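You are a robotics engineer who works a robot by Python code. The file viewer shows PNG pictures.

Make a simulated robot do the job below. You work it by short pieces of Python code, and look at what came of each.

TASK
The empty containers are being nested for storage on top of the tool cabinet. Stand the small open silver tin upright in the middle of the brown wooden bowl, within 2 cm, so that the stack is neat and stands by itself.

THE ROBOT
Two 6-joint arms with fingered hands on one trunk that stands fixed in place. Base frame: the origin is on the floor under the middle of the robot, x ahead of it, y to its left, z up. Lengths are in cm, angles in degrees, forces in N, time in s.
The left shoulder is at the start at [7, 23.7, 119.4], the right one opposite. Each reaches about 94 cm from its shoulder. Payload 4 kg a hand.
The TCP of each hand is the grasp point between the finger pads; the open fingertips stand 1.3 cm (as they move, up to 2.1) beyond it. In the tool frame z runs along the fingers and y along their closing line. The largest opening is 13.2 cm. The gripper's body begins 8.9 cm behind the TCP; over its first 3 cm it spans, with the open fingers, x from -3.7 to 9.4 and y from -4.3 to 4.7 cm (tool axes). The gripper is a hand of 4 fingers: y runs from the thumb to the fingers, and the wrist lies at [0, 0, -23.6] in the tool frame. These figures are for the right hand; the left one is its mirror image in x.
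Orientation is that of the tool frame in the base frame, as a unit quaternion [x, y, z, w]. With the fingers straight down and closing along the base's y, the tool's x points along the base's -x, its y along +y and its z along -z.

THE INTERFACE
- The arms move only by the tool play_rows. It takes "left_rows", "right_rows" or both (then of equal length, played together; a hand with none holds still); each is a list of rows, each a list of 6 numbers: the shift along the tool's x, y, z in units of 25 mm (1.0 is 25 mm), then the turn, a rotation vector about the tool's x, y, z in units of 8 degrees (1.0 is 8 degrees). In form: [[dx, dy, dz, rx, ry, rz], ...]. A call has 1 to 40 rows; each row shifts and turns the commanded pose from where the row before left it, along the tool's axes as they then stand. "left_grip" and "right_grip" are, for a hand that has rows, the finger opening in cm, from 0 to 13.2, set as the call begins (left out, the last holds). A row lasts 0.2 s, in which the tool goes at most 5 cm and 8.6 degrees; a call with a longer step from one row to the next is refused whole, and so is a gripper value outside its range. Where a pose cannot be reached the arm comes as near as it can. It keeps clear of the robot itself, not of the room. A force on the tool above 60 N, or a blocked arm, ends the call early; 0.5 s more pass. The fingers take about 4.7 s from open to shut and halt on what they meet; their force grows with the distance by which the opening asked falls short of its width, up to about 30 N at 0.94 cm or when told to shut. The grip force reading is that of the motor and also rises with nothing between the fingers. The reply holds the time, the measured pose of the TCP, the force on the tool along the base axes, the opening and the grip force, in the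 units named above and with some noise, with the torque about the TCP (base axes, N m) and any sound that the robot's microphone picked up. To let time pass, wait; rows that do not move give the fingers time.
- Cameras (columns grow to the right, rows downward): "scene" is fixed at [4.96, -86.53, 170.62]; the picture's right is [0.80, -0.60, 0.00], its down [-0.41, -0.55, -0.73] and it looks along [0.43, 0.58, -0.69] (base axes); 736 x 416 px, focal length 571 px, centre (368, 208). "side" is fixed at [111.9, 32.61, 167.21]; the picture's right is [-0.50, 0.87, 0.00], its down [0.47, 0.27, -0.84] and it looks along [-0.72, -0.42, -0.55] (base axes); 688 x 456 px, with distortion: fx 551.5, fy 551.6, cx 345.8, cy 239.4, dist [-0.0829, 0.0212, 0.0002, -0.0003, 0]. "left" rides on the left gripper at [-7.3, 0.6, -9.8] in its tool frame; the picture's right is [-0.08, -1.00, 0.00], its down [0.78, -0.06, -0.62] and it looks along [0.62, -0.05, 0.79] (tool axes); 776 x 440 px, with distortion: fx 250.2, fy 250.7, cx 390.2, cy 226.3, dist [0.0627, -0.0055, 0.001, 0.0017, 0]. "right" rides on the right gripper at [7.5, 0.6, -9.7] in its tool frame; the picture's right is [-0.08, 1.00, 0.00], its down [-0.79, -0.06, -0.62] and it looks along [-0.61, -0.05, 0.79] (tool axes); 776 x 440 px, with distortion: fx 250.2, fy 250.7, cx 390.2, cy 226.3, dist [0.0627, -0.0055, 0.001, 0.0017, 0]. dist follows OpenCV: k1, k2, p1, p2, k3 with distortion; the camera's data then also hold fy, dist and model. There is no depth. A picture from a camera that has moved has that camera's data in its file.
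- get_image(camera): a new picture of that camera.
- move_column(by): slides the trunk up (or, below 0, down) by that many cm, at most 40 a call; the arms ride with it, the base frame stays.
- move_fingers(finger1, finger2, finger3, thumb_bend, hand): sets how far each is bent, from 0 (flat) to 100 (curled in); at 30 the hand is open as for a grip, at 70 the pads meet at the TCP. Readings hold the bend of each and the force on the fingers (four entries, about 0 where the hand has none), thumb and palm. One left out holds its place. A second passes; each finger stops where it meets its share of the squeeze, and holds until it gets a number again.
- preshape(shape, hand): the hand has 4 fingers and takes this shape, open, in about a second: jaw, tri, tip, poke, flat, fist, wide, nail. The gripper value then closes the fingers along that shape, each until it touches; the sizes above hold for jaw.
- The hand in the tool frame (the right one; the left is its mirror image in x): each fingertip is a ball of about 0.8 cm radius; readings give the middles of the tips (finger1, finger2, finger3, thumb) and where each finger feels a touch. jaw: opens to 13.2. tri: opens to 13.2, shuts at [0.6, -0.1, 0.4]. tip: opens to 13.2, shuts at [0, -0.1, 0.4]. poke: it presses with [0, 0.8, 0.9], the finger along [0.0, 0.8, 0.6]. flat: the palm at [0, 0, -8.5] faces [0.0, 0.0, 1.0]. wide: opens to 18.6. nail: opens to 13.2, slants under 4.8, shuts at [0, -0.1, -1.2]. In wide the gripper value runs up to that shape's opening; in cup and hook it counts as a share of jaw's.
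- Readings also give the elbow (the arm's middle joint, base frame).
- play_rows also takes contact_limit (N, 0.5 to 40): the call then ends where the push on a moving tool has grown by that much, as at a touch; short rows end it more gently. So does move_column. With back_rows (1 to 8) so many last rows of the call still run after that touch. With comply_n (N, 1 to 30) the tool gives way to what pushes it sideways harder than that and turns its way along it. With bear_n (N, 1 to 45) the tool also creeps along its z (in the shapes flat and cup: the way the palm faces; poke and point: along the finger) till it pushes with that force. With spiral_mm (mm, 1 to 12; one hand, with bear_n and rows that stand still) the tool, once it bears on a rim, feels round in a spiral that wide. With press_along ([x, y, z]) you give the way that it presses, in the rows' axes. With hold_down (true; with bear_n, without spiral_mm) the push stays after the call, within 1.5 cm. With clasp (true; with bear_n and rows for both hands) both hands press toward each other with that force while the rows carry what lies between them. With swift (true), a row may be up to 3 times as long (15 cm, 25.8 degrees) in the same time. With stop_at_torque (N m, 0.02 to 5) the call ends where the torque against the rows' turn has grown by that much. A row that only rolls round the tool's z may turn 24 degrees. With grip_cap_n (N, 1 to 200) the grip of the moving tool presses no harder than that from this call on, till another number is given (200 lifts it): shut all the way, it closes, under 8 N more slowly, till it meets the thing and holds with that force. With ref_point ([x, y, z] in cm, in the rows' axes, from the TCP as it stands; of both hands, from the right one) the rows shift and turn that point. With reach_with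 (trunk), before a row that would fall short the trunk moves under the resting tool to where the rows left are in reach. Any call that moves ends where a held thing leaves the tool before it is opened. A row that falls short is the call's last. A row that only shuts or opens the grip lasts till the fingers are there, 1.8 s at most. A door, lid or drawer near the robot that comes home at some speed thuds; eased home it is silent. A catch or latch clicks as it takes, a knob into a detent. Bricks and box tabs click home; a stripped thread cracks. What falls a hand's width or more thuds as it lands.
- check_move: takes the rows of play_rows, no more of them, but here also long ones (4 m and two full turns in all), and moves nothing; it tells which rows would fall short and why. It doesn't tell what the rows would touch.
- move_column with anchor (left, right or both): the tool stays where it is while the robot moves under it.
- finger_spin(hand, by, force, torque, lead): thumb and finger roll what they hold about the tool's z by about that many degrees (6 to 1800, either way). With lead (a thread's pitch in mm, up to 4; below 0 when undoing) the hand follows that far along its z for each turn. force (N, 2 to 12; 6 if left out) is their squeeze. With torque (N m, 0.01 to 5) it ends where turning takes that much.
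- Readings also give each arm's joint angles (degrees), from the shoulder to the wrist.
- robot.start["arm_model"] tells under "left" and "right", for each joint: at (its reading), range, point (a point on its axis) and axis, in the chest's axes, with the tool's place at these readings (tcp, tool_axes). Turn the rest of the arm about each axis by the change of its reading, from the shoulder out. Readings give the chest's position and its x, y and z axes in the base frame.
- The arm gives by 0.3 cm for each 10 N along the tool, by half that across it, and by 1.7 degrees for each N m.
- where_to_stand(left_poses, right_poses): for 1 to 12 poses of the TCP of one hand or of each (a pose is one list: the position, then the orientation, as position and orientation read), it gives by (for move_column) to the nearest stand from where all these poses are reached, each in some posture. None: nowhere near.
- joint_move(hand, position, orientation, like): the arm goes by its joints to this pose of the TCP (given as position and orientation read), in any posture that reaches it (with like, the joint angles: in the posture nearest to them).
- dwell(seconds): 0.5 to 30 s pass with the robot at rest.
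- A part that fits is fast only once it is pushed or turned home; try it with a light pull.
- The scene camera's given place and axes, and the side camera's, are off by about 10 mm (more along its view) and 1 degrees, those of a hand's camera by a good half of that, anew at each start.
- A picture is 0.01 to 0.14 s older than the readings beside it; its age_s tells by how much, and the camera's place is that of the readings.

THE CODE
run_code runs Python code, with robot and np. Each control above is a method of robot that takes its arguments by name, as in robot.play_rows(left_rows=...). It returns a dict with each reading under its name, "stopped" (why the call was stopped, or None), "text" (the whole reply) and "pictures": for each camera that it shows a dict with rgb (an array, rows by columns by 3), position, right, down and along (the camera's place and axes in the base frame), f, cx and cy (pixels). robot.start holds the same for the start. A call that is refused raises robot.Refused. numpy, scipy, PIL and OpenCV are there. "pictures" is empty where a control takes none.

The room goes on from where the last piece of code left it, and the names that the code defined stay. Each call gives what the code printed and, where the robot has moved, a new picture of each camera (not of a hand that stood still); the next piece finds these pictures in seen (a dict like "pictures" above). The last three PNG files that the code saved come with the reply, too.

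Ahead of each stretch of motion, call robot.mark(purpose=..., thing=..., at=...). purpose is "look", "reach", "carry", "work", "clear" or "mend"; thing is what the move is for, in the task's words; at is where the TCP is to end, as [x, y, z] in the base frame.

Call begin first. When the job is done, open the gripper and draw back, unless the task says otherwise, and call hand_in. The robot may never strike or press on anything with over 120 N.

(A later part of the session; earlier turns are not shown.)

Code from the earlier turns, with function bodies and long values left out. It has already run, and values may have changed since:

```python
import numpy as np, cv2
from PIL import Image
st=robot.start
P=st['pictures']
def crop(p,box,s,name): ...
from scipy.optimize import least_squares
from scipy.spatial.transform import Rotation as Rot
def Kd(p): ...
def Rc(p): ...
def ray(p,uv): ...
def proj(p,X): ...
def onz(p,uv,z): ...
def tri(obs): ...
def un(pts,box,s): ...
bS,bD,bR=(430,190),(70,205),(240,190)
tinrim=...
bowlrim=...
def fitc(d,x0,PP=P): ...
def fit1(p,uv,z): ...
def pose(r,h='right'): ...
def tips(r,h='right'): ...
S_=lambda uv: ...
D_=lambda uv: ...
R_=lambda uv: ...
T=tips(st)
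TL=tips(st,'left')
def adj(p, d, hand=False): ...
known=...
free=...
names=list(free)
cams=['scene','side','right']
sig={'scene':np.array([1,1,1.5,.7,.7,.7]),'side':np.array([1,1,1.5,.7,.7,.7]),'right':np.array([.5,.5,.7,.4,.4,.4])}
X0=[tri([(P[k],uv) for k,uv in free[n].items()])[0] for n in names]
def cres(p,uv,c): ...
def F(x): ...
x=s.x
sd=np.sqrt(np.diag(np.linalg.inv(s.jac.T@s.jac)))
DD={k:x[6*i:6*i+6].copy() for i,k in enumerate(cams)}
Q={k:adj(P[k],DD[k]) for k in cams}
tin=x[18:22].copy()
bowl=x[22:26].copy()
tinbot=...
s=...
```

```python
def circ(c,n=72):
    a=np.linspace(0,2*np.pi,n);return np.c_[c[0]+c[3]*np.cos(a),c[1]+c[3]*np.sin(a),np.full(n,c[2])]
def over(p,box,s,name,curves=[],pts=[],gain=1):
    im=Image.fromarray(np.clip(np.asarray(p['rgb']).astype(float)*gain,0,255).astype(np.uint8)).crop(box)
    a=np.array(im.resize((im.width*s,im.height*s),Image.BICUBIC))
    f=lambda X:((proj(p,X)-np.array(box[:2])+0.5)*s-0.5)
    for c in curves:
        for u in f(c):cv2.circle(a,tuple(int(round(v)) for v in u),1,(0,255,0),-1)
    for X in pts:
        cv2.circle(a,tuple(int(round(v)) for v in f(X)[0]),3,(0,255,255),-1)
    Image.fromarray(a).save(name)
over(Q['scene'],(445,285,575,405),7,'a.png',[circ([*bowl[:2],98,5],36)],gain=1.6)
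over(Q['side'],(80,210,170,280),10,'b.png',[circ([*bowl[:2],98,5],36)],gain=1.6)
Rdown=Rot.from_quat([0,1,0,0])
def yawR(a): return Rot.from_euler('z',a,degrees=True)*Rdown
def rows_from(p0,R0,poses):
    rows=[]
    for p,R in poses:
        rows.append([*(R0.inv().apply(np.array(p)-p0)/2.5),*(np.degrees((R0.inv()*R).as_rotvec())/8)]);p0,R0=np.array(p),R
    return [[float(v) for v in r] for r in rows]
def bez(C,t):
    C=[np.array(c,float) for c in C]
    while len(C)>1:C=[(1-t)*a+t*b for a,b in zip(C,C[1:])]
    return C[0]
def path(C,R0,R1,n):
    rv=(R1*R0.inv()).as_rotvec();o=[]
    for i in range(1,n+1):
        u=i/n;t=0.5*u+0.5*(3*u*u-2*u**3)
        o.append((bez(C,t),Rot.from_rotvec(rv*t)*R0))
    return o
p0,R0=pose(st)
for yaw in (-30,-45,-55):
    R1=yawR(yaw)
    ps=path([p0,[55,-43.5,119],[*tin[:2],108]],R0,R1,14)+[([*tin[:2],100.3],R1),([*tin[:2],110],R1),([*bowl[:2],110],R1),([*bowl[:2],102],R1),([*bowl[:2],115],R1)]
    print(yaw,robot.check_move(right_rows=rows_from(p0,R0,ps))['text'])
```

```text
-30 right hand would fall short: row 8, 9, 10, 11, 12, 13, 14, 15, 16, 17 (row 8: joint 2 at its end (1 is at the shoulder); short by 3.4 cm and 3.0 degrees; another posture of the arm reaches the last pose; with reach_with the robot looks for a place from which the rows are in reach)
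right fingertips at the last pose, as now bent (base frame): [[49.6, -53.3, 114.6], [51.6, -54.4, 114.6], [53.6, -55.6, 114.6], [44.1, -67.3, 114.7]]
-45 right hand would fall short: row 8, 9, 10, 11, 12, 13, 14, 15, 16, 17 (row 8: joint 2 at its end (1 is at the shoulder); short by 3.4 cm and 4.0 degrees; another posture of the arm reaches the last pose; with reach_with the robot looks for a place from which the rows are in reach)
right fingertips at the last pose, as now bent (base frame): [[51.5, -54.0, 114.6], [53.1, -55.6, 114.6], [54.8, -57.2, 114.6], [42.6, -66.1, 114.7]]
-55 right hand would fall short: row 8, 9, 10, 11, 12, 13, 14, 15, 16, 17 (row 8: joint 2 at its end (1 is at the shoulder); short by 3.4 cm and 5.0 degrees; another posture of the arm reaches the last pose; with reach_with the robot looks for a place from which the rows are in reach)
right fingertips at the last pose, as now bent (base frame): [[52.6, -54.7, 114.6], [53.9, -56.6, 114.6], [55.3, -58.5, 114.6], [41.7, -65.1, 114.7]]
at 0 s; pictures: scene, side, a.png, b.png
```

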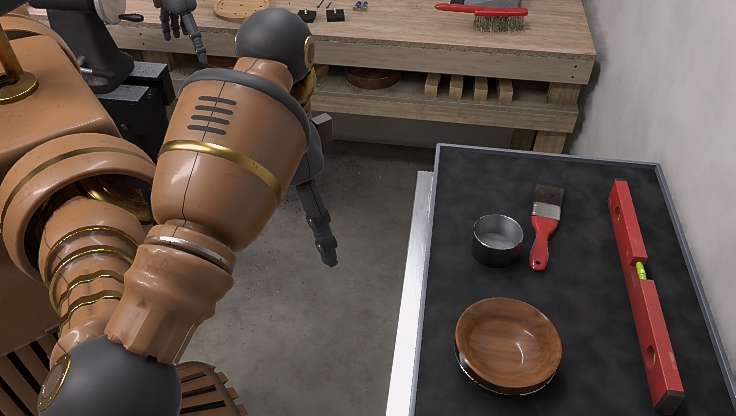

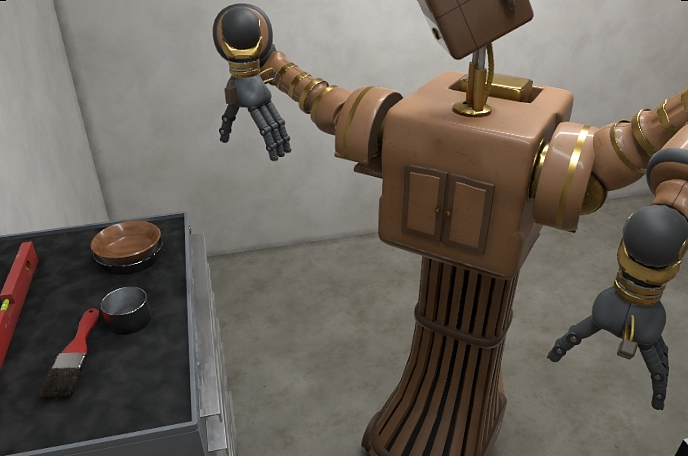

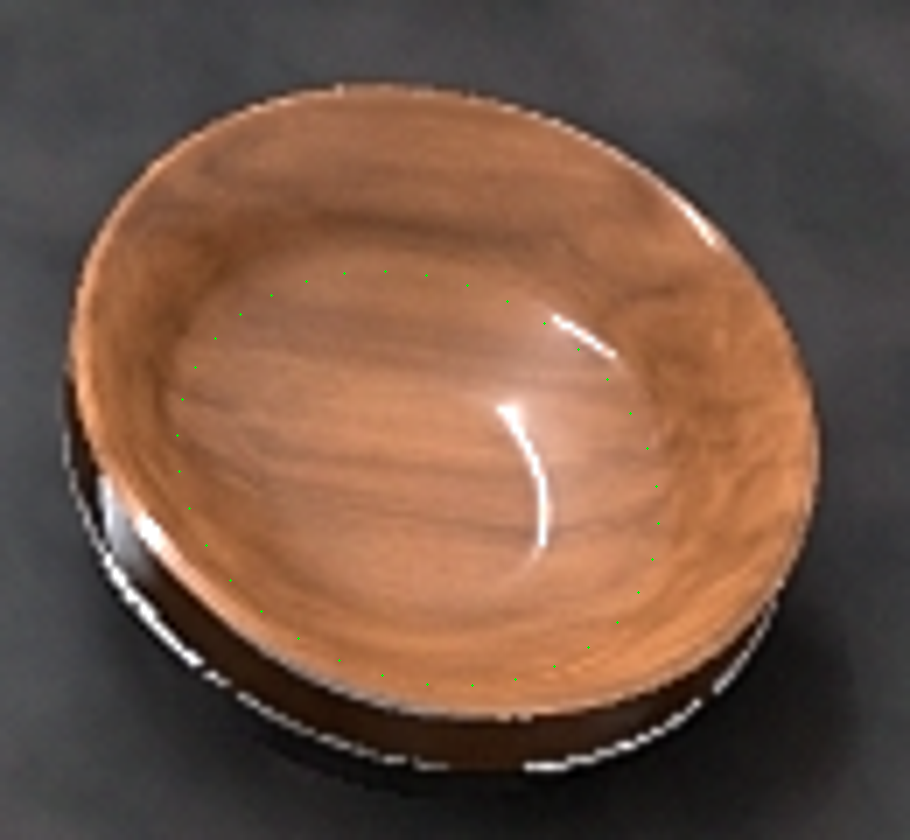

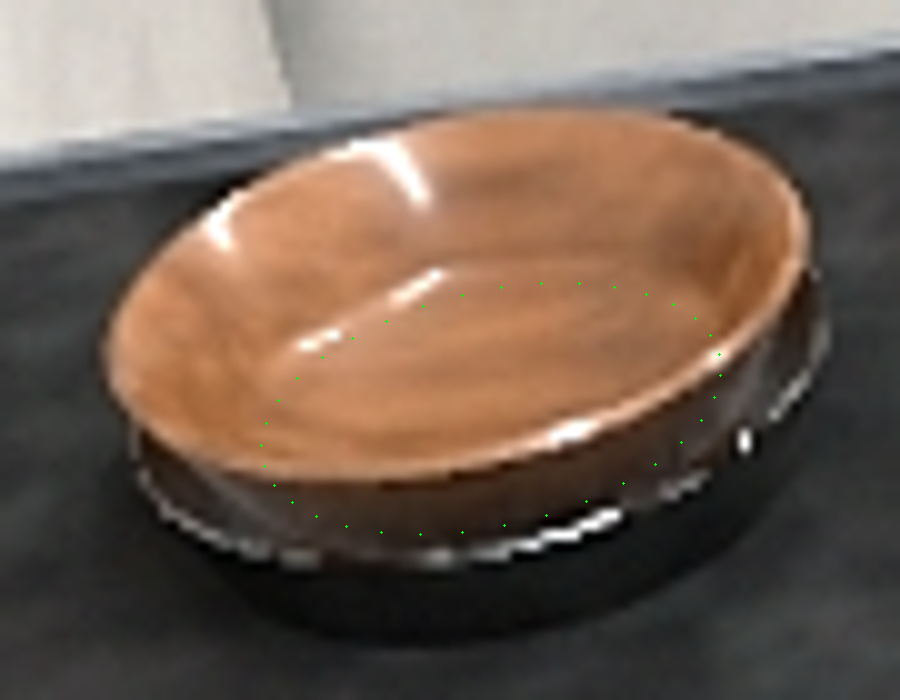

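```python
M=st['arm_model']['right'];q0=np.array(M['at']);rng=np.array(M['range'])
chest=np.array(st['chest position'])
def fk(q,dz=0,full=False):
    R=np.eye(3);t=np.zeros(3);pts=[]
    for i in range(7):
        a=np.array(M['axis'][i]);p=np.array(M['point'][i]);pts.append(R@p+t+chest+[0,0,dz])
        if i==2:continue
        Ri=Rot.from_rotvec(a/np.linalg.norm(a)*np.radians(q[i]-q0[i])).as_matrix()
        t=R@(p-Ri@p)+t;R=R@Ri
    o=(R@np.array(M['tcp'])+t+chest+[0,0,dz],Rot.from_matrix(R@np.array(M['tool_axes']).T))
    return o+(pts,) if full else o
idx=[0,1,3,4,5,6]
def ik(p,R,qs,dz=0):
    def f(v):
        q=np.zeros(7);q[idx]=v;a,b=fk(q,dz);return np.r_[a-p,20*(b*R.inv()).as_rotvec()]
    s=least_squares(f,np.array(qs)[idx]);q=np.zeros(7);q[idx]=s.x;return q,np.linalg.norm(s.fun)
R1=yawR(-45)
ps=path([p0,[55,-43.5,119],[*tin[:2],108]],R0,R1,14)+[([*tin[:2],100.3],R1),([*tin[:2],108],R1),([*bowl[:2],108],R1),([*bowl[:2],102],R1),([*bowl[:2],115],R1)]
for dz in (0,15):
    q=q0
    for p,R in ps:
        q,e=ik(p,R,q,dz);print(dz,np.round(p,1),q.round(0),round(e,2),fk(q,dz,True)[2][3].round(0))
rs=np.random.RandomState(0)
for p in ([*tin[:2],100.3],[*bowl[:2],102]):
    sols=[]
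    for i in range(40):
        q,e=ik(p,R1,rs.uniform(rng[:,0],rng[:,1]));q=(q+180)%360-180
        if e<0.01 and not any(np.abs(q-s_).max()<1 for s_ in sols):sols.append(q);print(np.round(p),q.round(0),((q>=rng[:,0]-.01)&(q<=rng[:,1]+.01)).all(),fk(q,0,True)[2][3].round(0))
```

```text
0 [ 29.8 -39.8 120.4] [ 33. 117.   0. 126. -50. 102. 125.] 0.0 [  1. -56. 135.]
0 [ 32.8 -40.3 120.1] [ 25. 124.   0. 123. -49.  95. 121.] 0.0 [  1. -53. 139.]
0 [ 36.1 -40.7 119.8] [ 17. 130.   0. 118. -47.  88. 118.] 0.0 [  3. -51. 143.]
0 [ 39.7 -41.3 119.2] [  9. 136.   0. 113. -44.  82. 117.] 0.0 [  6. -49. 145.]
0 [ 43.3 -41.8 118.5] [  1. 141.   0. 107. -41.  78. 116.] 0.0 [ 10. -46. 147.]
0 [ 46.8 -42.3 117.7] [ -6. 144.   0. 102. -37.  74. 115.] 0.0 [ 13. -45. 148.]
0 [ 50.1 -42.8 116.6] [-13. 147.   0.  96. -34.  72. 116.] 0.0 [ 17. -43. 148.]
0 [ 53.1 -43.2 115.4] [-19. 150.   0.  91. -30.  71. 117.] 0.0 [ 20. -42. 148.]
0 [ 55.7 -43.5 114.1] [-24. 151.   0.  85. -28.  70. 118.] 0.0 [ 23. -41. 147.]
0 [ 57.9 -43.8 112.8] [-29. 153.   0.  81. -25.  69. 120.] 0.0 [ 25. -40. 146.]
0 [ 59.7 -44.1 111.4] [-33. 154.   0.  77. -23.  69. 122.] 0.0 [ 27. -39. 145.]
0 [ 61.1 -44.3 110.1] [-36. 155.   0.  74. -22.  68. 123.] 0.0 [ 29. -39. 144.]
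0 [ 62.1 -44.4 108.9] [-39. 155.   0.  72. -21.  68. 125.] 0.0 [ 30. -39. 143.]
0 [ 62.8 -44.5 108. ] [-41. 155.   0.  70. -20.  67. 126.] 0.0 [ 31. -39. 142.]
0 [ 62.8 -44.5 100.3] [-47. 154.   0.  74. -20.  58. 127.] 0.0 [ 33. -39. 139.]
0 [ 62.8 -44.5 108. ] [-41. 155.   0.  70. -20.  67. 126.] 0.0 [ 31. -39. 142.]
0 [ 48.  -60.8 108. ] [-14. 121.   0.  83. -58.  79. 129.] 0.0 [ 15. -55. 136.]
0 [ 48.  -60.8 102. ] [-18. 117.   0.  86. -62.  74. 131.] 0.0 [ 15. -56. 134.]
0 [ 48.  -60.8 115. ] [-13. 127.   0.  78. -52.  85. 125.] 0.0 [ 15. -52. 140.]
15 [ 29.8 -39.8 120.4] [ 21.  90.   0. 138. -74. 111. 142.] 3.4 [ 10. -59. 136.]
15 [ 32.8 -40.3 120.1] [ 19.  90.   0. 134. -76. 108. 140.] 2.22 [ 10. -59. 135.]
15 [ 36.1 -40.7 119.8] [ 17.  90.   0. 130. -79. 104. 138.] 0.78 [ 10. -59. 135.]
15 [ 39.7 -41.3 119.2] [ 26.  68.   0. 125. -91. 124. 140.] 0.0 [ 16. -57. 124.]
15 [ 43.3 -41.8 118.5] [  33.   54.    0.  118. -105.  135.  138.] 0.0 [ 21. -53. 119.]
15 [ 46.8 -42.3 117.7] [  37.   46.    0.  112. -118.  140.  133.] 0.0 [ 24. -49. 116.]
15 [ 50.1 -42.8 116.6] [  39.   40.    0.  105. -129.  140.  128.] 0.0 [ 27. -47. 115.]
15 [ 53.1 -43.2 115.4] [  42.   36.    0.   99. -139.  139.  124.] 0.0 [ 29. -44. 115.]
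15 [ 55.7 -43.5 114.1] [  44.   32.    0.   93. -146.  136.  123.] 0.0 [ 30. -43. 115.]
15 [ 57.9 -43.8 112.8] [  45.   30.    0.   88. -151.  133.  123.] 0.0 [ 31. -42. 115.]
15 [ 59.7 -44.1 111.4] [  46.   28.    0.   83. -155.  130.  123.] 0.0 [ 32. -41. 115.]
15 [ 61.1 -44.3 110.1] [  47.   27.    0.   79. -157.  128.  124.] 0.0 [ 33. -40. 115.]
15 [ 62.1 -44.4 108.9] [  48.   26.    0.   76. -159.  125.  126.] 0.0 [ 33. -39. 115.]
15 [ 62.8 -44.5 108. ] [  48.   26.    0.   74. -160.  123.  127.] 0.0 [ 33. -39. 115.]
15 [ 62.8 -44.5 100.3] [  42.   25.    0.   71. -160.  115.  126.] 0.0 [ 31. -39. 112.]
15 [ 62.8 -44.5 108. ] [  48.   26.    0.   74. -160.  123.  127.] 0.0 [ 33. -39. 115.]
15 [ 48.  -60.8 108. ] [  22.   64.    0.   86. -117.  110.  131.] 0.0 [ 16. -56. 121.]
15 [ 48.  -60.8 102. ] [  16.   62.    0.   85. -120.  104.  130.] 0.0 [ 15. -55. 119.]
15 [ 48.  -60.8 115. ] [  32.   64.    0.   86. -118.  120.  131.] 0.0 [ 18. -56. 123.]
[ 63. -45. 100.] [-47. 154.   0.  74. -20.  58. 127.] False [ 33. -39. 139.]
[ 63. -45. 100.] [122.  23.   0. -53. -13. -68. -60.] False [ 33. -38. 140.]
[ 63. -45. 100.] [  56.   26.    0.   74. -161.  131.  126.] False [ 36. -39. 104.]
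[ 63. -45. 100.] [  56.   26.    0.   74.   19. -131.  -54.] False [ 36. -39. 104.]
[ 63. -45. 100.] [-47. 154.   0.  74. 160. -58. -53.] False [ 33. -39. 139.]
[ 63. -45. 100.] [-113.  157.    0.  -53. -170. -121.  -61.] False [ 36. -38. 104.]
[ 63. -45. 100.] [-113.  157.    0.  -53.   10.  121.  119.] False [ 36. -38. 104.]
[ 63. -45. 100.] [122.  23.   0. -53. 167.  68. 120.] False [ 33. -38. 140.]
[ 48. -61. 102.] [-126.  128.    0.  -65.   35.  125.  111.] False [ 23. -52. 104.]
[ 48. -61. 102.] [  35.   63.    0.   86. -119.  123.  130.] False [ 19. -56. 108.]
[ 48. -61. 102.] [-18. 117.   0.  86. 118. -74. -49.] True [ 15. -56. 134.]
[ 48. -61. 102.] [143.  52.   0. -65. 138.  71. 115.] False [ 18. -52. 139.]
[ 48. -61. 102.] [  35.   63.    0.   86.   61. -123.  -50.] False [ 19. -56. 108.]
[ 48. -61. 102.] [-18. 117.   0.  86. -62.  74. 131.] True [ 15. -56. 134.]
[ 48. -61. 102.] [143.  52.   0. -65. -42. -71. -65.] False [ 18. -52. 139.]
[ 48. -61. 102.] [-126.  128.    0.  -65. -145. -125.  -69.] False [ 23. -52. 104.]
at 0 s; pictures: none, as the robot has not moved
```

```python
def GR(yaw,tilt): return yawR(yaw)*Rot.from_euler('y',-tilt,degrees=True)
print(GR(60,15).apply([0,0,-1]),GR(60,15).apply([0,1,0]))
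for tilt in (12,14,16):
  for yaw in (40,50,60,70,80,90):
    o=[]
    for p,qs in (([*tin[:2],100.4],[-40,146,0,80,-20,50,30]),([*tin[:2],107.5],[-40,146,0,80,-20,50,30]),([*bowl[:2],108],[-14,121,0,83,-58,79,30]),([*bowl[:2],102.5],[-14,121,0,83,-58,79,30])):
        q,e=ik(p,GR(yaw,tilt),qs);o.append((round(q[1],1),round(q[5]),round(q[6]),round(e,1)))
    print(tilt,yaw,np.array(o).tolist())
```

```text
[-0.12940952 -0.22414387  0.96592583] [-0.8660254  0.5        0.       ]
12 40 [[147.4, 49.0, 37.0, 0.0], [148.6, 57.0, 38.0, 0.0], [107.6, 82.0, 44.0, 0.0], [99.7, 81.0, 46.0, 0.0]]
12 50 [[147.6, 52.0, 25.0, 0.0], [148.7, 60.0, 26.0, 0.0], [110.3, 81.0, 32.0, 0.0], [104.4, 78.0, 33.0, 0.0]]
12 60 [[148.0, 55.0, 14.0, 0.0], [149.1, 63.0, 15.0, 0.0], [113.0, 81.0, 19.0, 0.0], [108.2, 77.0, 20.0, 0.0]]
12 70 [[148.5, 58.0, 2.0, 0.0], [149.6, 66.0, 4.0, 0.0], [115.5, 81.0, 7.0, 0.0], [111.4, 76.0, 8.0, 0.0]]
12 80 [[149.3, 61.0, -8.0, 0.0], [150.3, 69.0, -6.0, 0.0], [117.8, 82.0, -5.0, 0.0], [114.3, 77.0, -4.0, 0.0]]
12 90 [[150.1, 64.0, -18.0, 0.0], [151.1, 72.0, -17.0, 0.0], [120.0, 83.0, -16.0, 0.0], [116.9, 77.0, -16.0, 0.0]]
14 40 [[146.1, 47.0, 36.0, 0.0], [147.4, 56.0, 37.0, 0.0], [104.5, 83.0, 44.0, 0.0], [90.0, 89.0, 48.0, 0.0]]
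14 50 [[146.4, 51.0, 24.0, 0.0], [147.6, 59.0, 25.0, 0.0], [108.3, 82.0, 31.0, 0.0], [101.5, 80.0, 33.0, 0.0]]
14 60 [[146.9, 54.0, 12.0, 0.0], [148.0, 62.0, 14.0, 0.0], [111.7, 81.0, 18.0, 0.0], [106.6, 77.0, 20.0, 0.0]]
14 70 [[147.6, 58.0, 1.0, 0.0], [148.7, 66.0, 3.0, 0.0], [114.7, 82.0, 6.0, 0.0], [110.6, 77.0, 7.0, 0.0]]
14 80 [[148.5, 62.0, -10.0, 0.0], [149.5, 70.0, -8.0, 0.0], [117.5, 83.0, -6.0, 0.0], [114.0, 77.0, -6.0, 0.0]]
14 90 [[149.5, 66.0, -20.0, 0.0], [150.4, 73.0, -18.0, 0.0], [120.0, 84.0, -18.0, 0.0], [117.0, 78.0, -18.0, 0.0]]
16 40 [[144.8, 46.0, 35.0, 0.0], [146.1, 54.0, 37.0, 0.0], [100.7, 85.0, 45.0, 0.0], [90.0, 88.0, 46.0, 0.4]]
16 50 [[145.1, 50.0, 22.0, 0.0], [146.4, 58.0, 24.0, 0.0], [106.1, 82.0, 31.0, 0.0], [97.7, 82.0, 33.0, 0.0]]
16 60 [[145.8, 54.0, 10.0, 0.0], [146.9, 62.0, 13.0, 0.0], [110.3, 82.0, 18.0, 0.0], [105.0, 78.0, 19.0, 0.0]]
16 70 [[146.6, 58.0, -1.0, 0.0], [147.7, 66.0, 2.0, 0.0], [114.0, 82.0, 5.0, 0.0], [109.9, 77.0, 5.0, 0.0]]
16 80 [[147.7, 63.0, -11.0, 0.0], [148.7, 70.0, -9.0, 0.0], [117.2, 83.0, -8.0, 0.0], [113.8, 78.0, -8.0, 0.0]]
16 90 [[148.8, 67.0, -22.0, 0.0], [149.8, 75.0, -19.0, 0.0], [120.0, 85.0, -20.0, 0.0], [117.1, 79.0, -20.0, 0.0]]
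at 0 s; pictures: none, as the robot has not moved
```

```python
Rg=GR(45,18);Rp=GR(65,18)
pad=np.array([0,-0.1,1.1])
grasp=np.r_[tin[:2],tin[2]-1.5]-Rg.apply(pad)
pre=grasp+Rg.apply([0,0,-7])
place=np.r_[bowl[:2],98.4+3.3]-Rp.apply(pad)
app=path([p0,[45,-45,119],pre+Rg.apply([0,0,-7]),pre],R0,Rg,14)
full=app+path([pre,grasp],Rg,Rg,4)+path([grasp,grasp+[0,0,11],place+[0,0,10],place+[0,0,3]],Rg,Rp,14)+[(place,Rp),(place-[0,0,1],Rp),(place+[0,0,12],Rp)]
q=q0
for p,R in full:
    q,e=ik(p,R,q);print(np.round(p,1),q.round(0),round(e,2))
rows=rows_from(p0,R0,full)
print(np.linalg.norm(np.array(rows)[:14,:3],axis=1).max()*2.5,np.linalg.norm(np.array(rows)[:14,3:],axis=1).max()*8)
print(robot.check_move(right_rows=rows)['text'])
```

```text
[ 29.7 -40.2 120.3] [ 35. 113.   0. 126. -52. 105. 123.] 0.0
[ 32.6 -41.1 120. ] [ 29. 117.   0. 123. -53.  99. 115.] 0.0
[ 35.9 -42.  119.5] [ 22. 121.   0. 119. -53.  92. 107.] 0.0
[ 39.5 -43.  118.8] [ 14. 126.   0. 114. -51.  86.  98.] 0.0
[ 43.2 -43.9 117.9] [  7. 129.   0. 109. -49.  79.  90.] 0.0
[ 46.9 -44.8 116.9] [ -0. 133.   0. 103. -45.  74.  81.] 0.0
[ 50.2 -45.5 115.7] [ -7. 135.   0.  98. -41.  69.  72.] 0.0
[ 53.2 -46.  114.4] [-13. 138.   0.  93. -36.  66.  64.] 0.0
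[ 55.8 -46.4 113. ] [-18. 139.   0.  89. -32.  63.  56.] 0.0
[ 57.8 -46.6 111.6] [-23. 140.   0.  86. -28.  61.  49.] 0.0
[ 59.2 -46.6 110.2] [-26. 141.   0.  84. -25.  59.  43.] 0.0
[ 60.2 -46.5 109. ] [-29. 141.   0.  82. -22.  57.  38.] 0.0
[ 60.7 -46.4 107.9] [-30. 141.   0.  82. -21.  56.  34.] 0.0
[ 61.  -46.2 107. ] [-31. 141.   0.  82. -19.  55.  31.] 0.0
[ 61.3 -45.9 105.7] [-33. 141.   0.  82. -19.  53.  30.] 0.0
[ 61.8 -45.4 103.7] [-35. 142.   0.  82. -17.  51.  29.] 0.0
[ 62.2 -45.  101.7] [-38. 142.   0.  82. -16.  48.  28.] 0.0
[ 62.5 -44.7 100.4] [-40. 143.   0.  82. -14.  47.  27.] 0.0
[ 62.5 -44.8 101.8] [-38. 143.   0.  82. -15.  48.  27.] 0.0
[ 62.1 -45.1 103.4] [-37. 143.   0.  81. -16.  51.  26.] 0.0
[ 61.4 -45.9 105.1] [-34. 141.   0.  81. -17.  54.  26.] 0.0
[ 60.4 -47.1 106.7] [-32. 139.   0.  81. -20.  57.  25.] 0.0
[ 58.9 -48.7 108.1] [-29. 136.   0.  80. -23.  60.  24.] 0.0
[ 57.1 -50.7 109.2] [-25. 133.   0.  80. -27.  64.  22.] 0.0
[ 55.1 -52.9 109.8] [-22. 129.   0.  80. -32.  68.  21.] 0.0
[ 53.2 -55.  110.1] [-18. 124.   0.  79. -36.  72.  20.] 0.0
[ 51.4 -57.  109.9] [-15. 120.   0.  79. -41.  75.  18.] 0.0
[ 49.9 -58.6 109.3] [-12. 116.   0.  78. -45.  78.  16.] 0.0
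[ 48.8 -59.9 108.5] [-10. 113.   0.  78. -48.  80.  15.] 0.0
[ 48.1 -60.6 107.6] [ -9. 110.   0.  77. -51.  81.  13.] 0.0
[ 47.8 -61.  106.6] [ -9. 109.   0.  77. -52.  82.  12.] 0.0
[ 47.7 -61.1 105.7] [ -9. 108.   0.  77. -52.  81.  11.] 0.0
[ 47.7 -61.1 102.7] [-11. 106.   0.  78. -55.  79.  11.] 0.0
[ 47.7 -61.1 101.7] [-11. 105.   0.  79. -55.  78.  11.] 0.0
[ 47.7 -61.1 114.7] [ -9. 118.   0.  71. -43.  88.   8.] 0.0
3.914473573359177 4.284798362040866
every row is in reach
right fingertips at the last pose, as now bent (base frame): [[40.1, -59.8, 113.7], [41.0, -57.8, 114.4], [42.0, -55.9, 115.1], [54.5, -64.2, 114.5]]
at 0 s; pictures: scene, side
```

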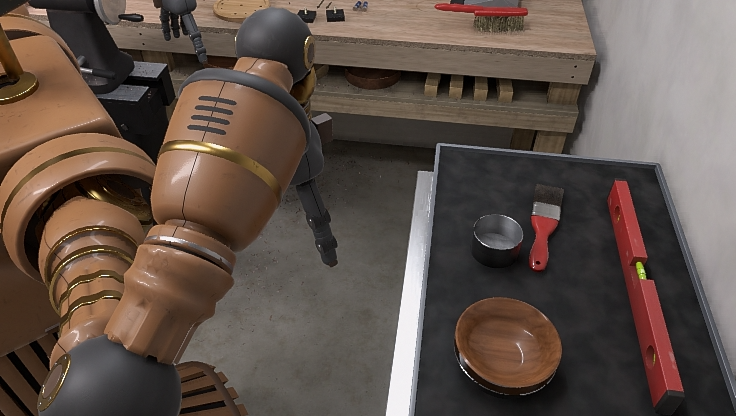

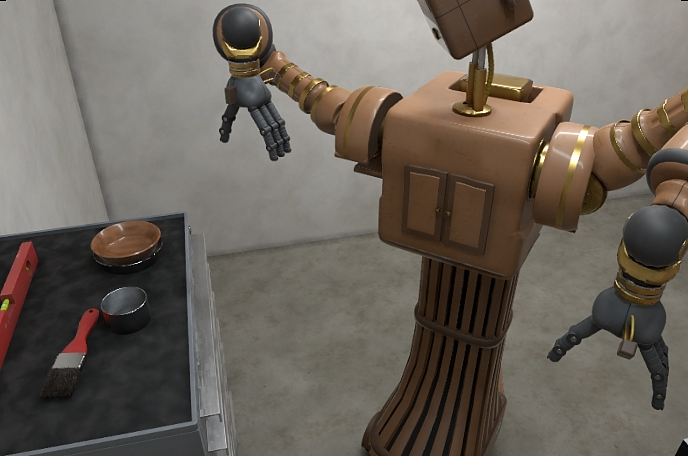

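```python
robot.mark(purpose='reach',thing='small open silver tin',at=[float(v) for v in grasp])
r=robot.play_rows(right_rows=rows_from(p0,Rdown,app),right_grip=11.0)
cur=(pre.copy(),Rg)
def show(r):
    print('stopped',r['stopped'])
    print('\n'.join(l for l in r['text'].split('\n') if not l.startswith('left_')))
    p,R=pose(r);print('err',(p-cur[0]).round(2),np.degrees((R*cur[1].inv()).as_rotvec()).round(2));print(tips(r).round(2))
show(r);r_pre=r
```

```text
stopped None
time: 4.0
right_position: [60.89, -46.34, 107.16]
right_orientation: [-0.376, 0.914, 0.059, 0.144]
right_contact_force: [0.3, -1.0, 0.5]
right_torque: [0.05, 0.0, -0.01]
right_gripper_width: 10.84
right_grip_force: 0.1
right_shape: jaw
right_bend: [37.0, 37.0, 37.0, 37.0]
right_finger forces: [0.0, 0.1, 0.1, 0.1, 0.0, 0.0]
right_fingertips: [[2.29, 6.34, 0.5], [-0.03, 6.37, 0.47], [-2.35, 6.29, 0.47], [-0.02, -6.48, 0.42]]
right_joint angles: [-30.8, 140.6, 0.0, 81.8, -20.0, 55.1, 31.2]
right_elbow: [23.88, -46.5, 141.52]
right joints allow a turn about the tool's z of: [140.0, -200.0]
trunk travel left (down, up): [-67.7, 26.3]
chest position: [0.02, -0.01, 119.47]
chest axes: [[1.0, 0.0006, -0.0004], [-0.0006, 1.0, 0.0003], [0.0004, -0.0003, 1.0]]
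err [-0.11 -0.13  0.11] [-0.09  0.06 -0.28]
[[ 54.99 -43.26 105.98]
 [ 56.53 -41.69 106.72]
 [ 58.16 -40.2  107.43]
 [ 65.55 -50.84 106.77]]
at 4 s; pictures: scene, right, side
```

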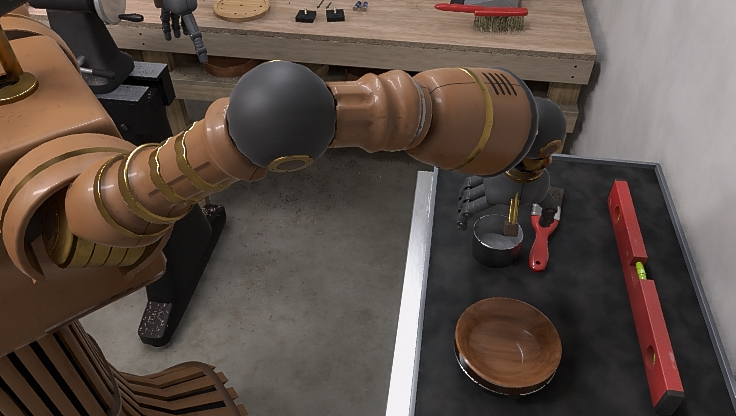

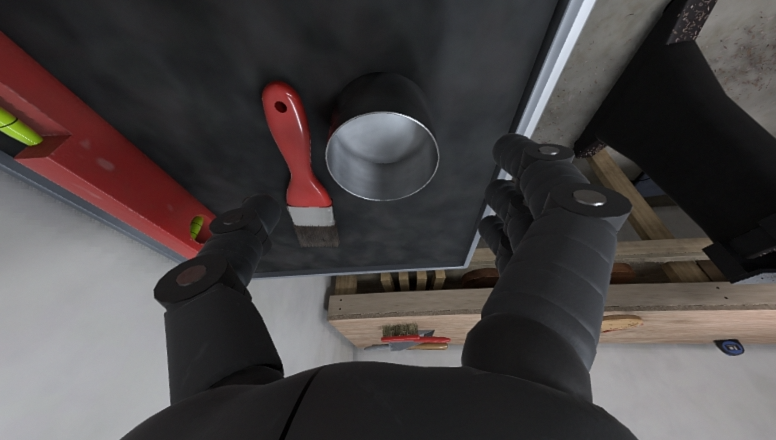

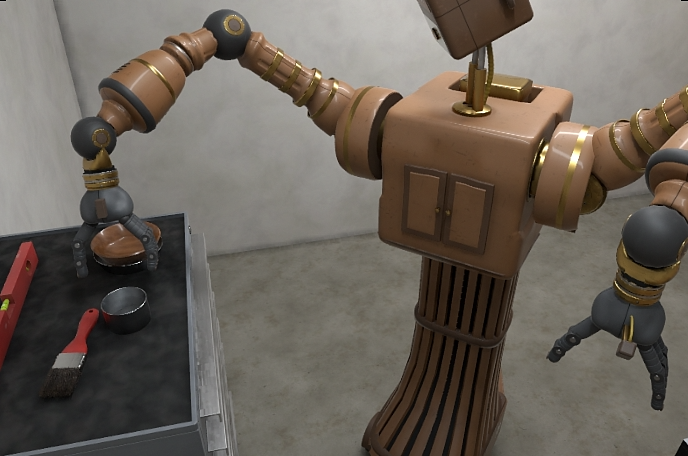

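```python
P1=dict(seen);Q1={k:adj(P1[k],DD[k]) for k in cams}
T1=tips(r)
over(Q1['right'],(200,50,600,280),4,'a.png',[circ(tin),circ([*tin[:2],96.1,tin[3]])],list(T1)+[[65.88,-51.76,97.28]],gain=1.6)
over(Q1['side'],(55,180,185,345),7,'b.png',[circ(tin)],T1,gain=1.6)
over(Q1['scene'],(440,150,590,280),7,'c.png',[circ(tin)],T1,gain=1.6)
```

```text
at 4 s; pictures: a.png, b.png, c.png
```

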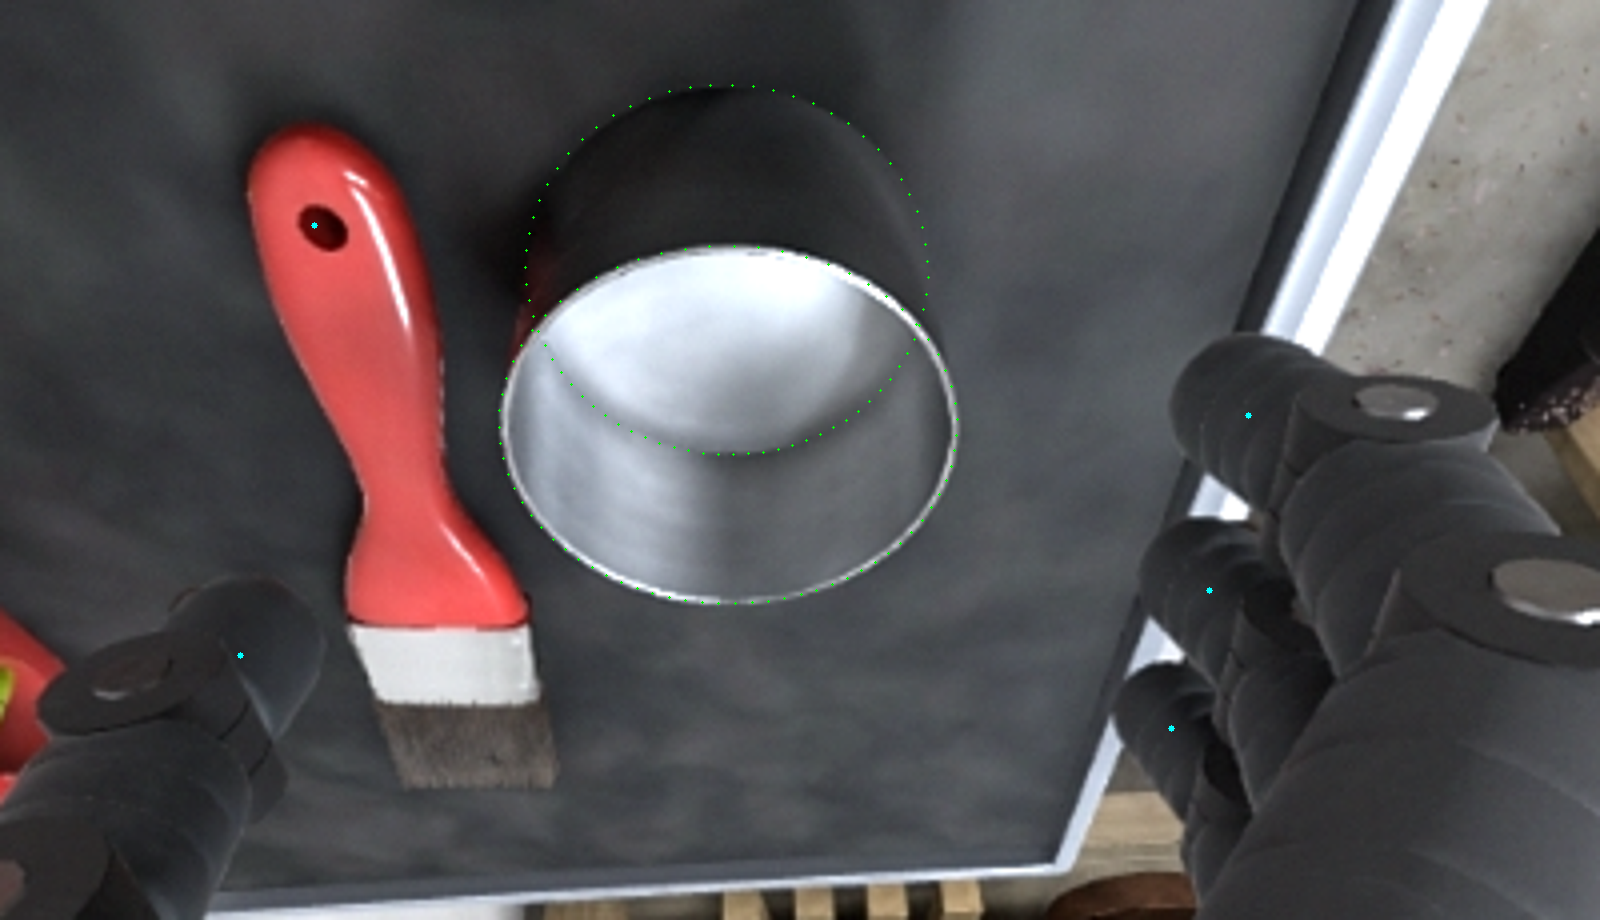

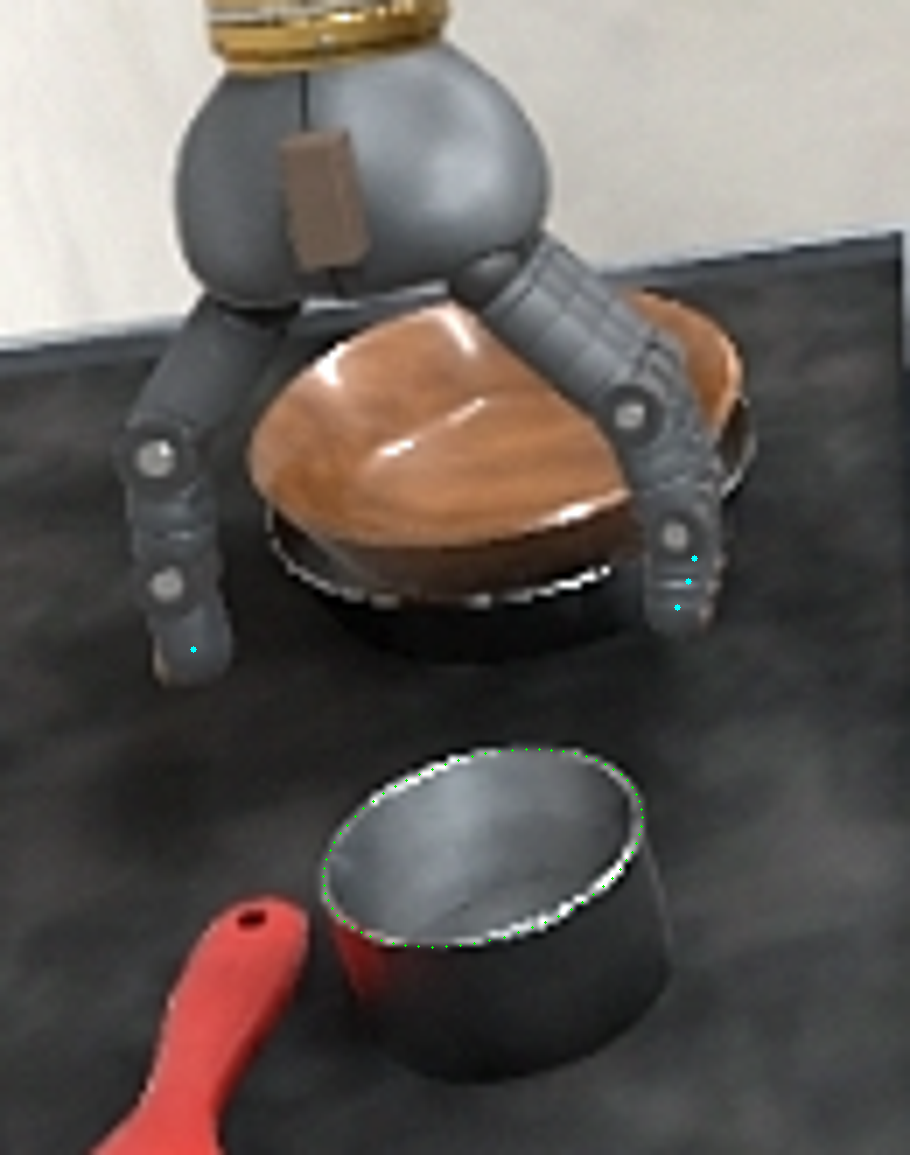

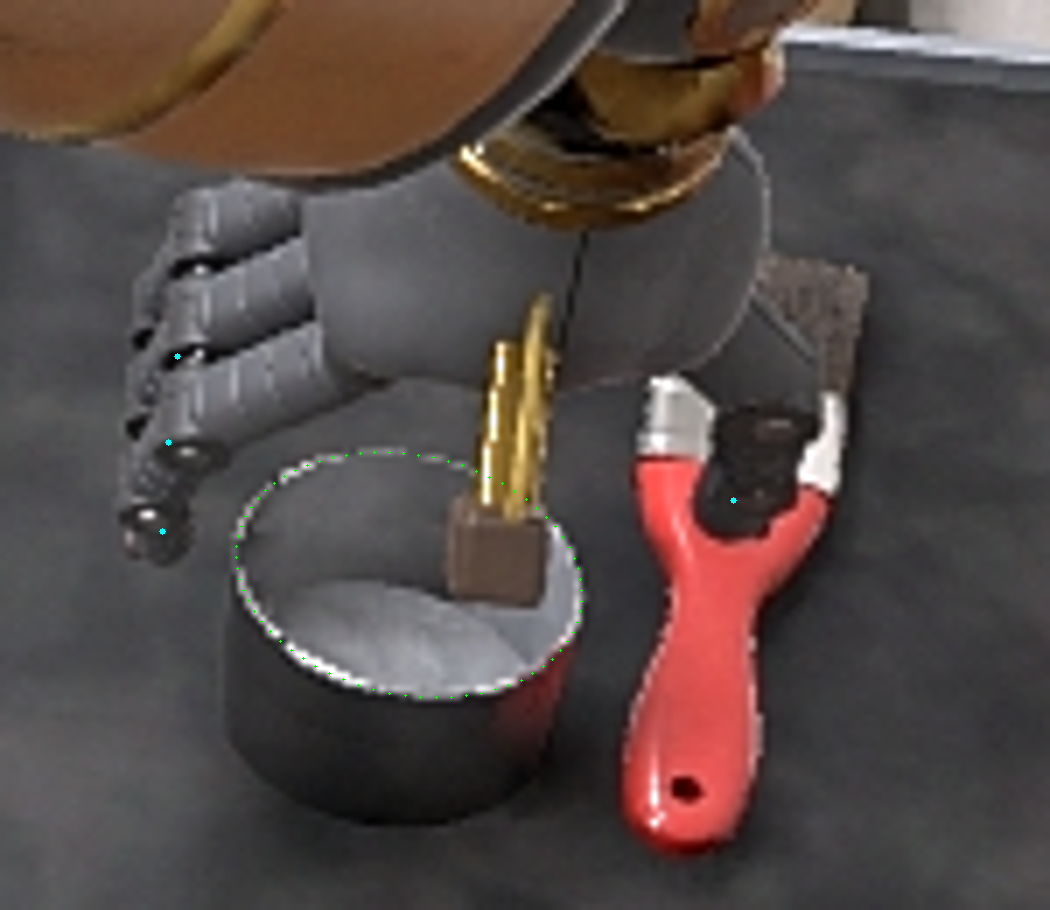

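```python
pad=np.array([0,-0.06,0.45])
grasp=np.r_[tin[:2],tin[2]-1.55]-Rg.apply(pad)+[0.08,0.1,-0.08]
robot.mark(purpose='reach',thing='small open silver tin',at=[float(v) for v in grasp])
r=robot.play_rows(right_rows=rows_from(*cur,path([cur[0],grasp],Rg,Rg,6)))
cur=(grasp.copy(),Rg);show(r)
if r['stopped'] is None and np.linalg.norm(r['right_contact_force'])<3 and max(r['right_finger forces'])<0.6 and np.linalg.norm(pose(r)[0]-grasp)<0.5:
    r=robot.play_rows(right_rows=[[0]*6],right_grip=0,grip_cap_n=9)
    show(r)
r_grip=r
```

```text
stopped None
time: 5.8
right_position: [62.69, -44.68, 99.87]
right_orientation: [-0.376, 0.914, 0.06, 0.143]
right_contact_force: [0.1, 0.0, 0.8]
right_torque: [0.0, 0.03, 0.0]
right_gripper_width: 10.83
right_grip_force: 0.0
right_shape: jaw
right_bend: [36.0, 37.0, 37.0, 37.0]
right_finger forces: [0.6, 0.8, 0.1, 0.0, 0.0, 0.0]
right_fingertips: [[2.29, 6.34, 0.5], [-0.03, 6.37, 0.47], [-2.35, 6.29, 0.47], [-0.02, -6.48, 0.42]]
right_touch: [[1.58, 6.26, 0.77], [0.79, 6.72, -1.43], -, -]
right_joint angles: [-40.4, 143.3, 0.0, 82.0, -14.1, 46.3, 27.4]
right_elbow: [28.04, -45.06, 139.3]
right joints allow a turn about the tool's z of: [140.0, -200.0]
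trunk travel left (down, up): [-67.7, 26.3]
chest position: [0.08, 0.05, 119.47]
chest axes: [[1.0, -0.0013, -0.0009], [0.0013, 1.0, -0.0003], [0.0009, 0.0003, 1.0]]
err [-0.09 -0.21  0.23] [-0.03  0.2  -0.26]
[[ 56.79 -41.6   98.71]
 [ 58.33 -40.03  99.45]
 [ 59.95 -38.54 100.16]
 [ 67.36 -49.18  99.46]]
at 6 s; pictures: scene, right, side
```

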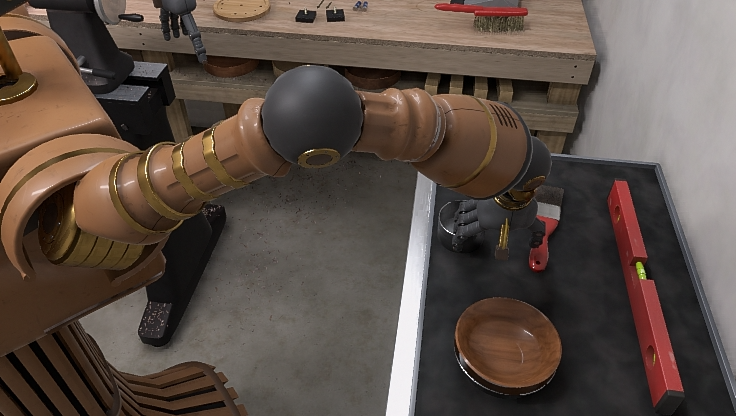

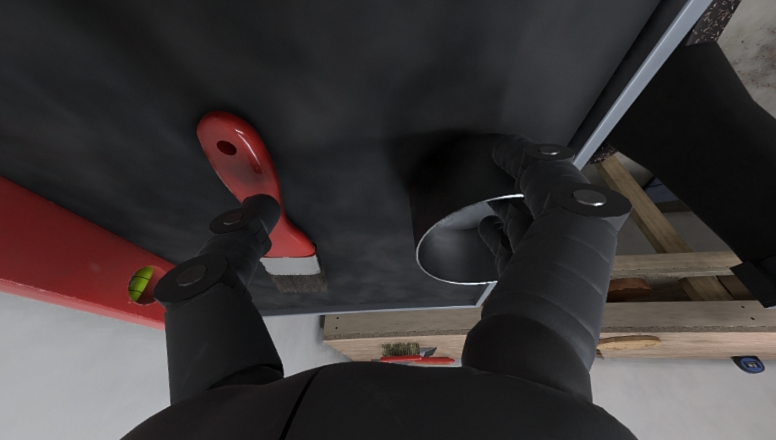

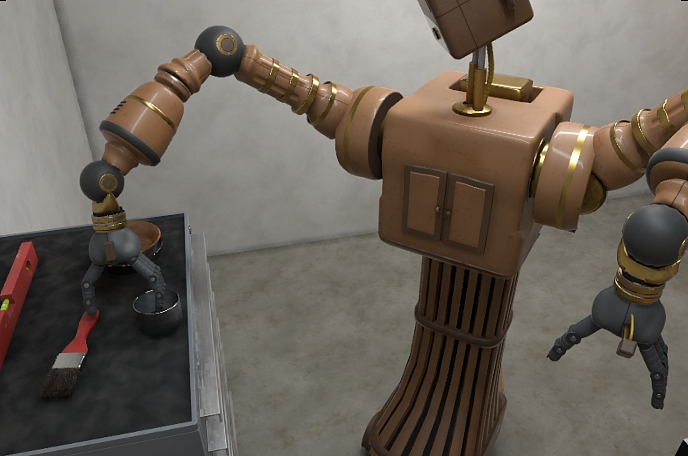

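```python
P2=dict(seen);Q2={k:adj(P2[k],DD[k]) for k in cams}
T2=tips(r)
over(Q2['right'],(370,100,630,320),5,'a.png',[],T2,gain=2.2)
over(Q2['side'],(110,260,210,350),10,'b.png',[],T2,gain=2.2)
over(Q2['scene'],(415,180,515,270),10,'c.png',[],T2,gain=2.2)
```

```text
at 6 s; pictures: a.png, b.png, c.png
```

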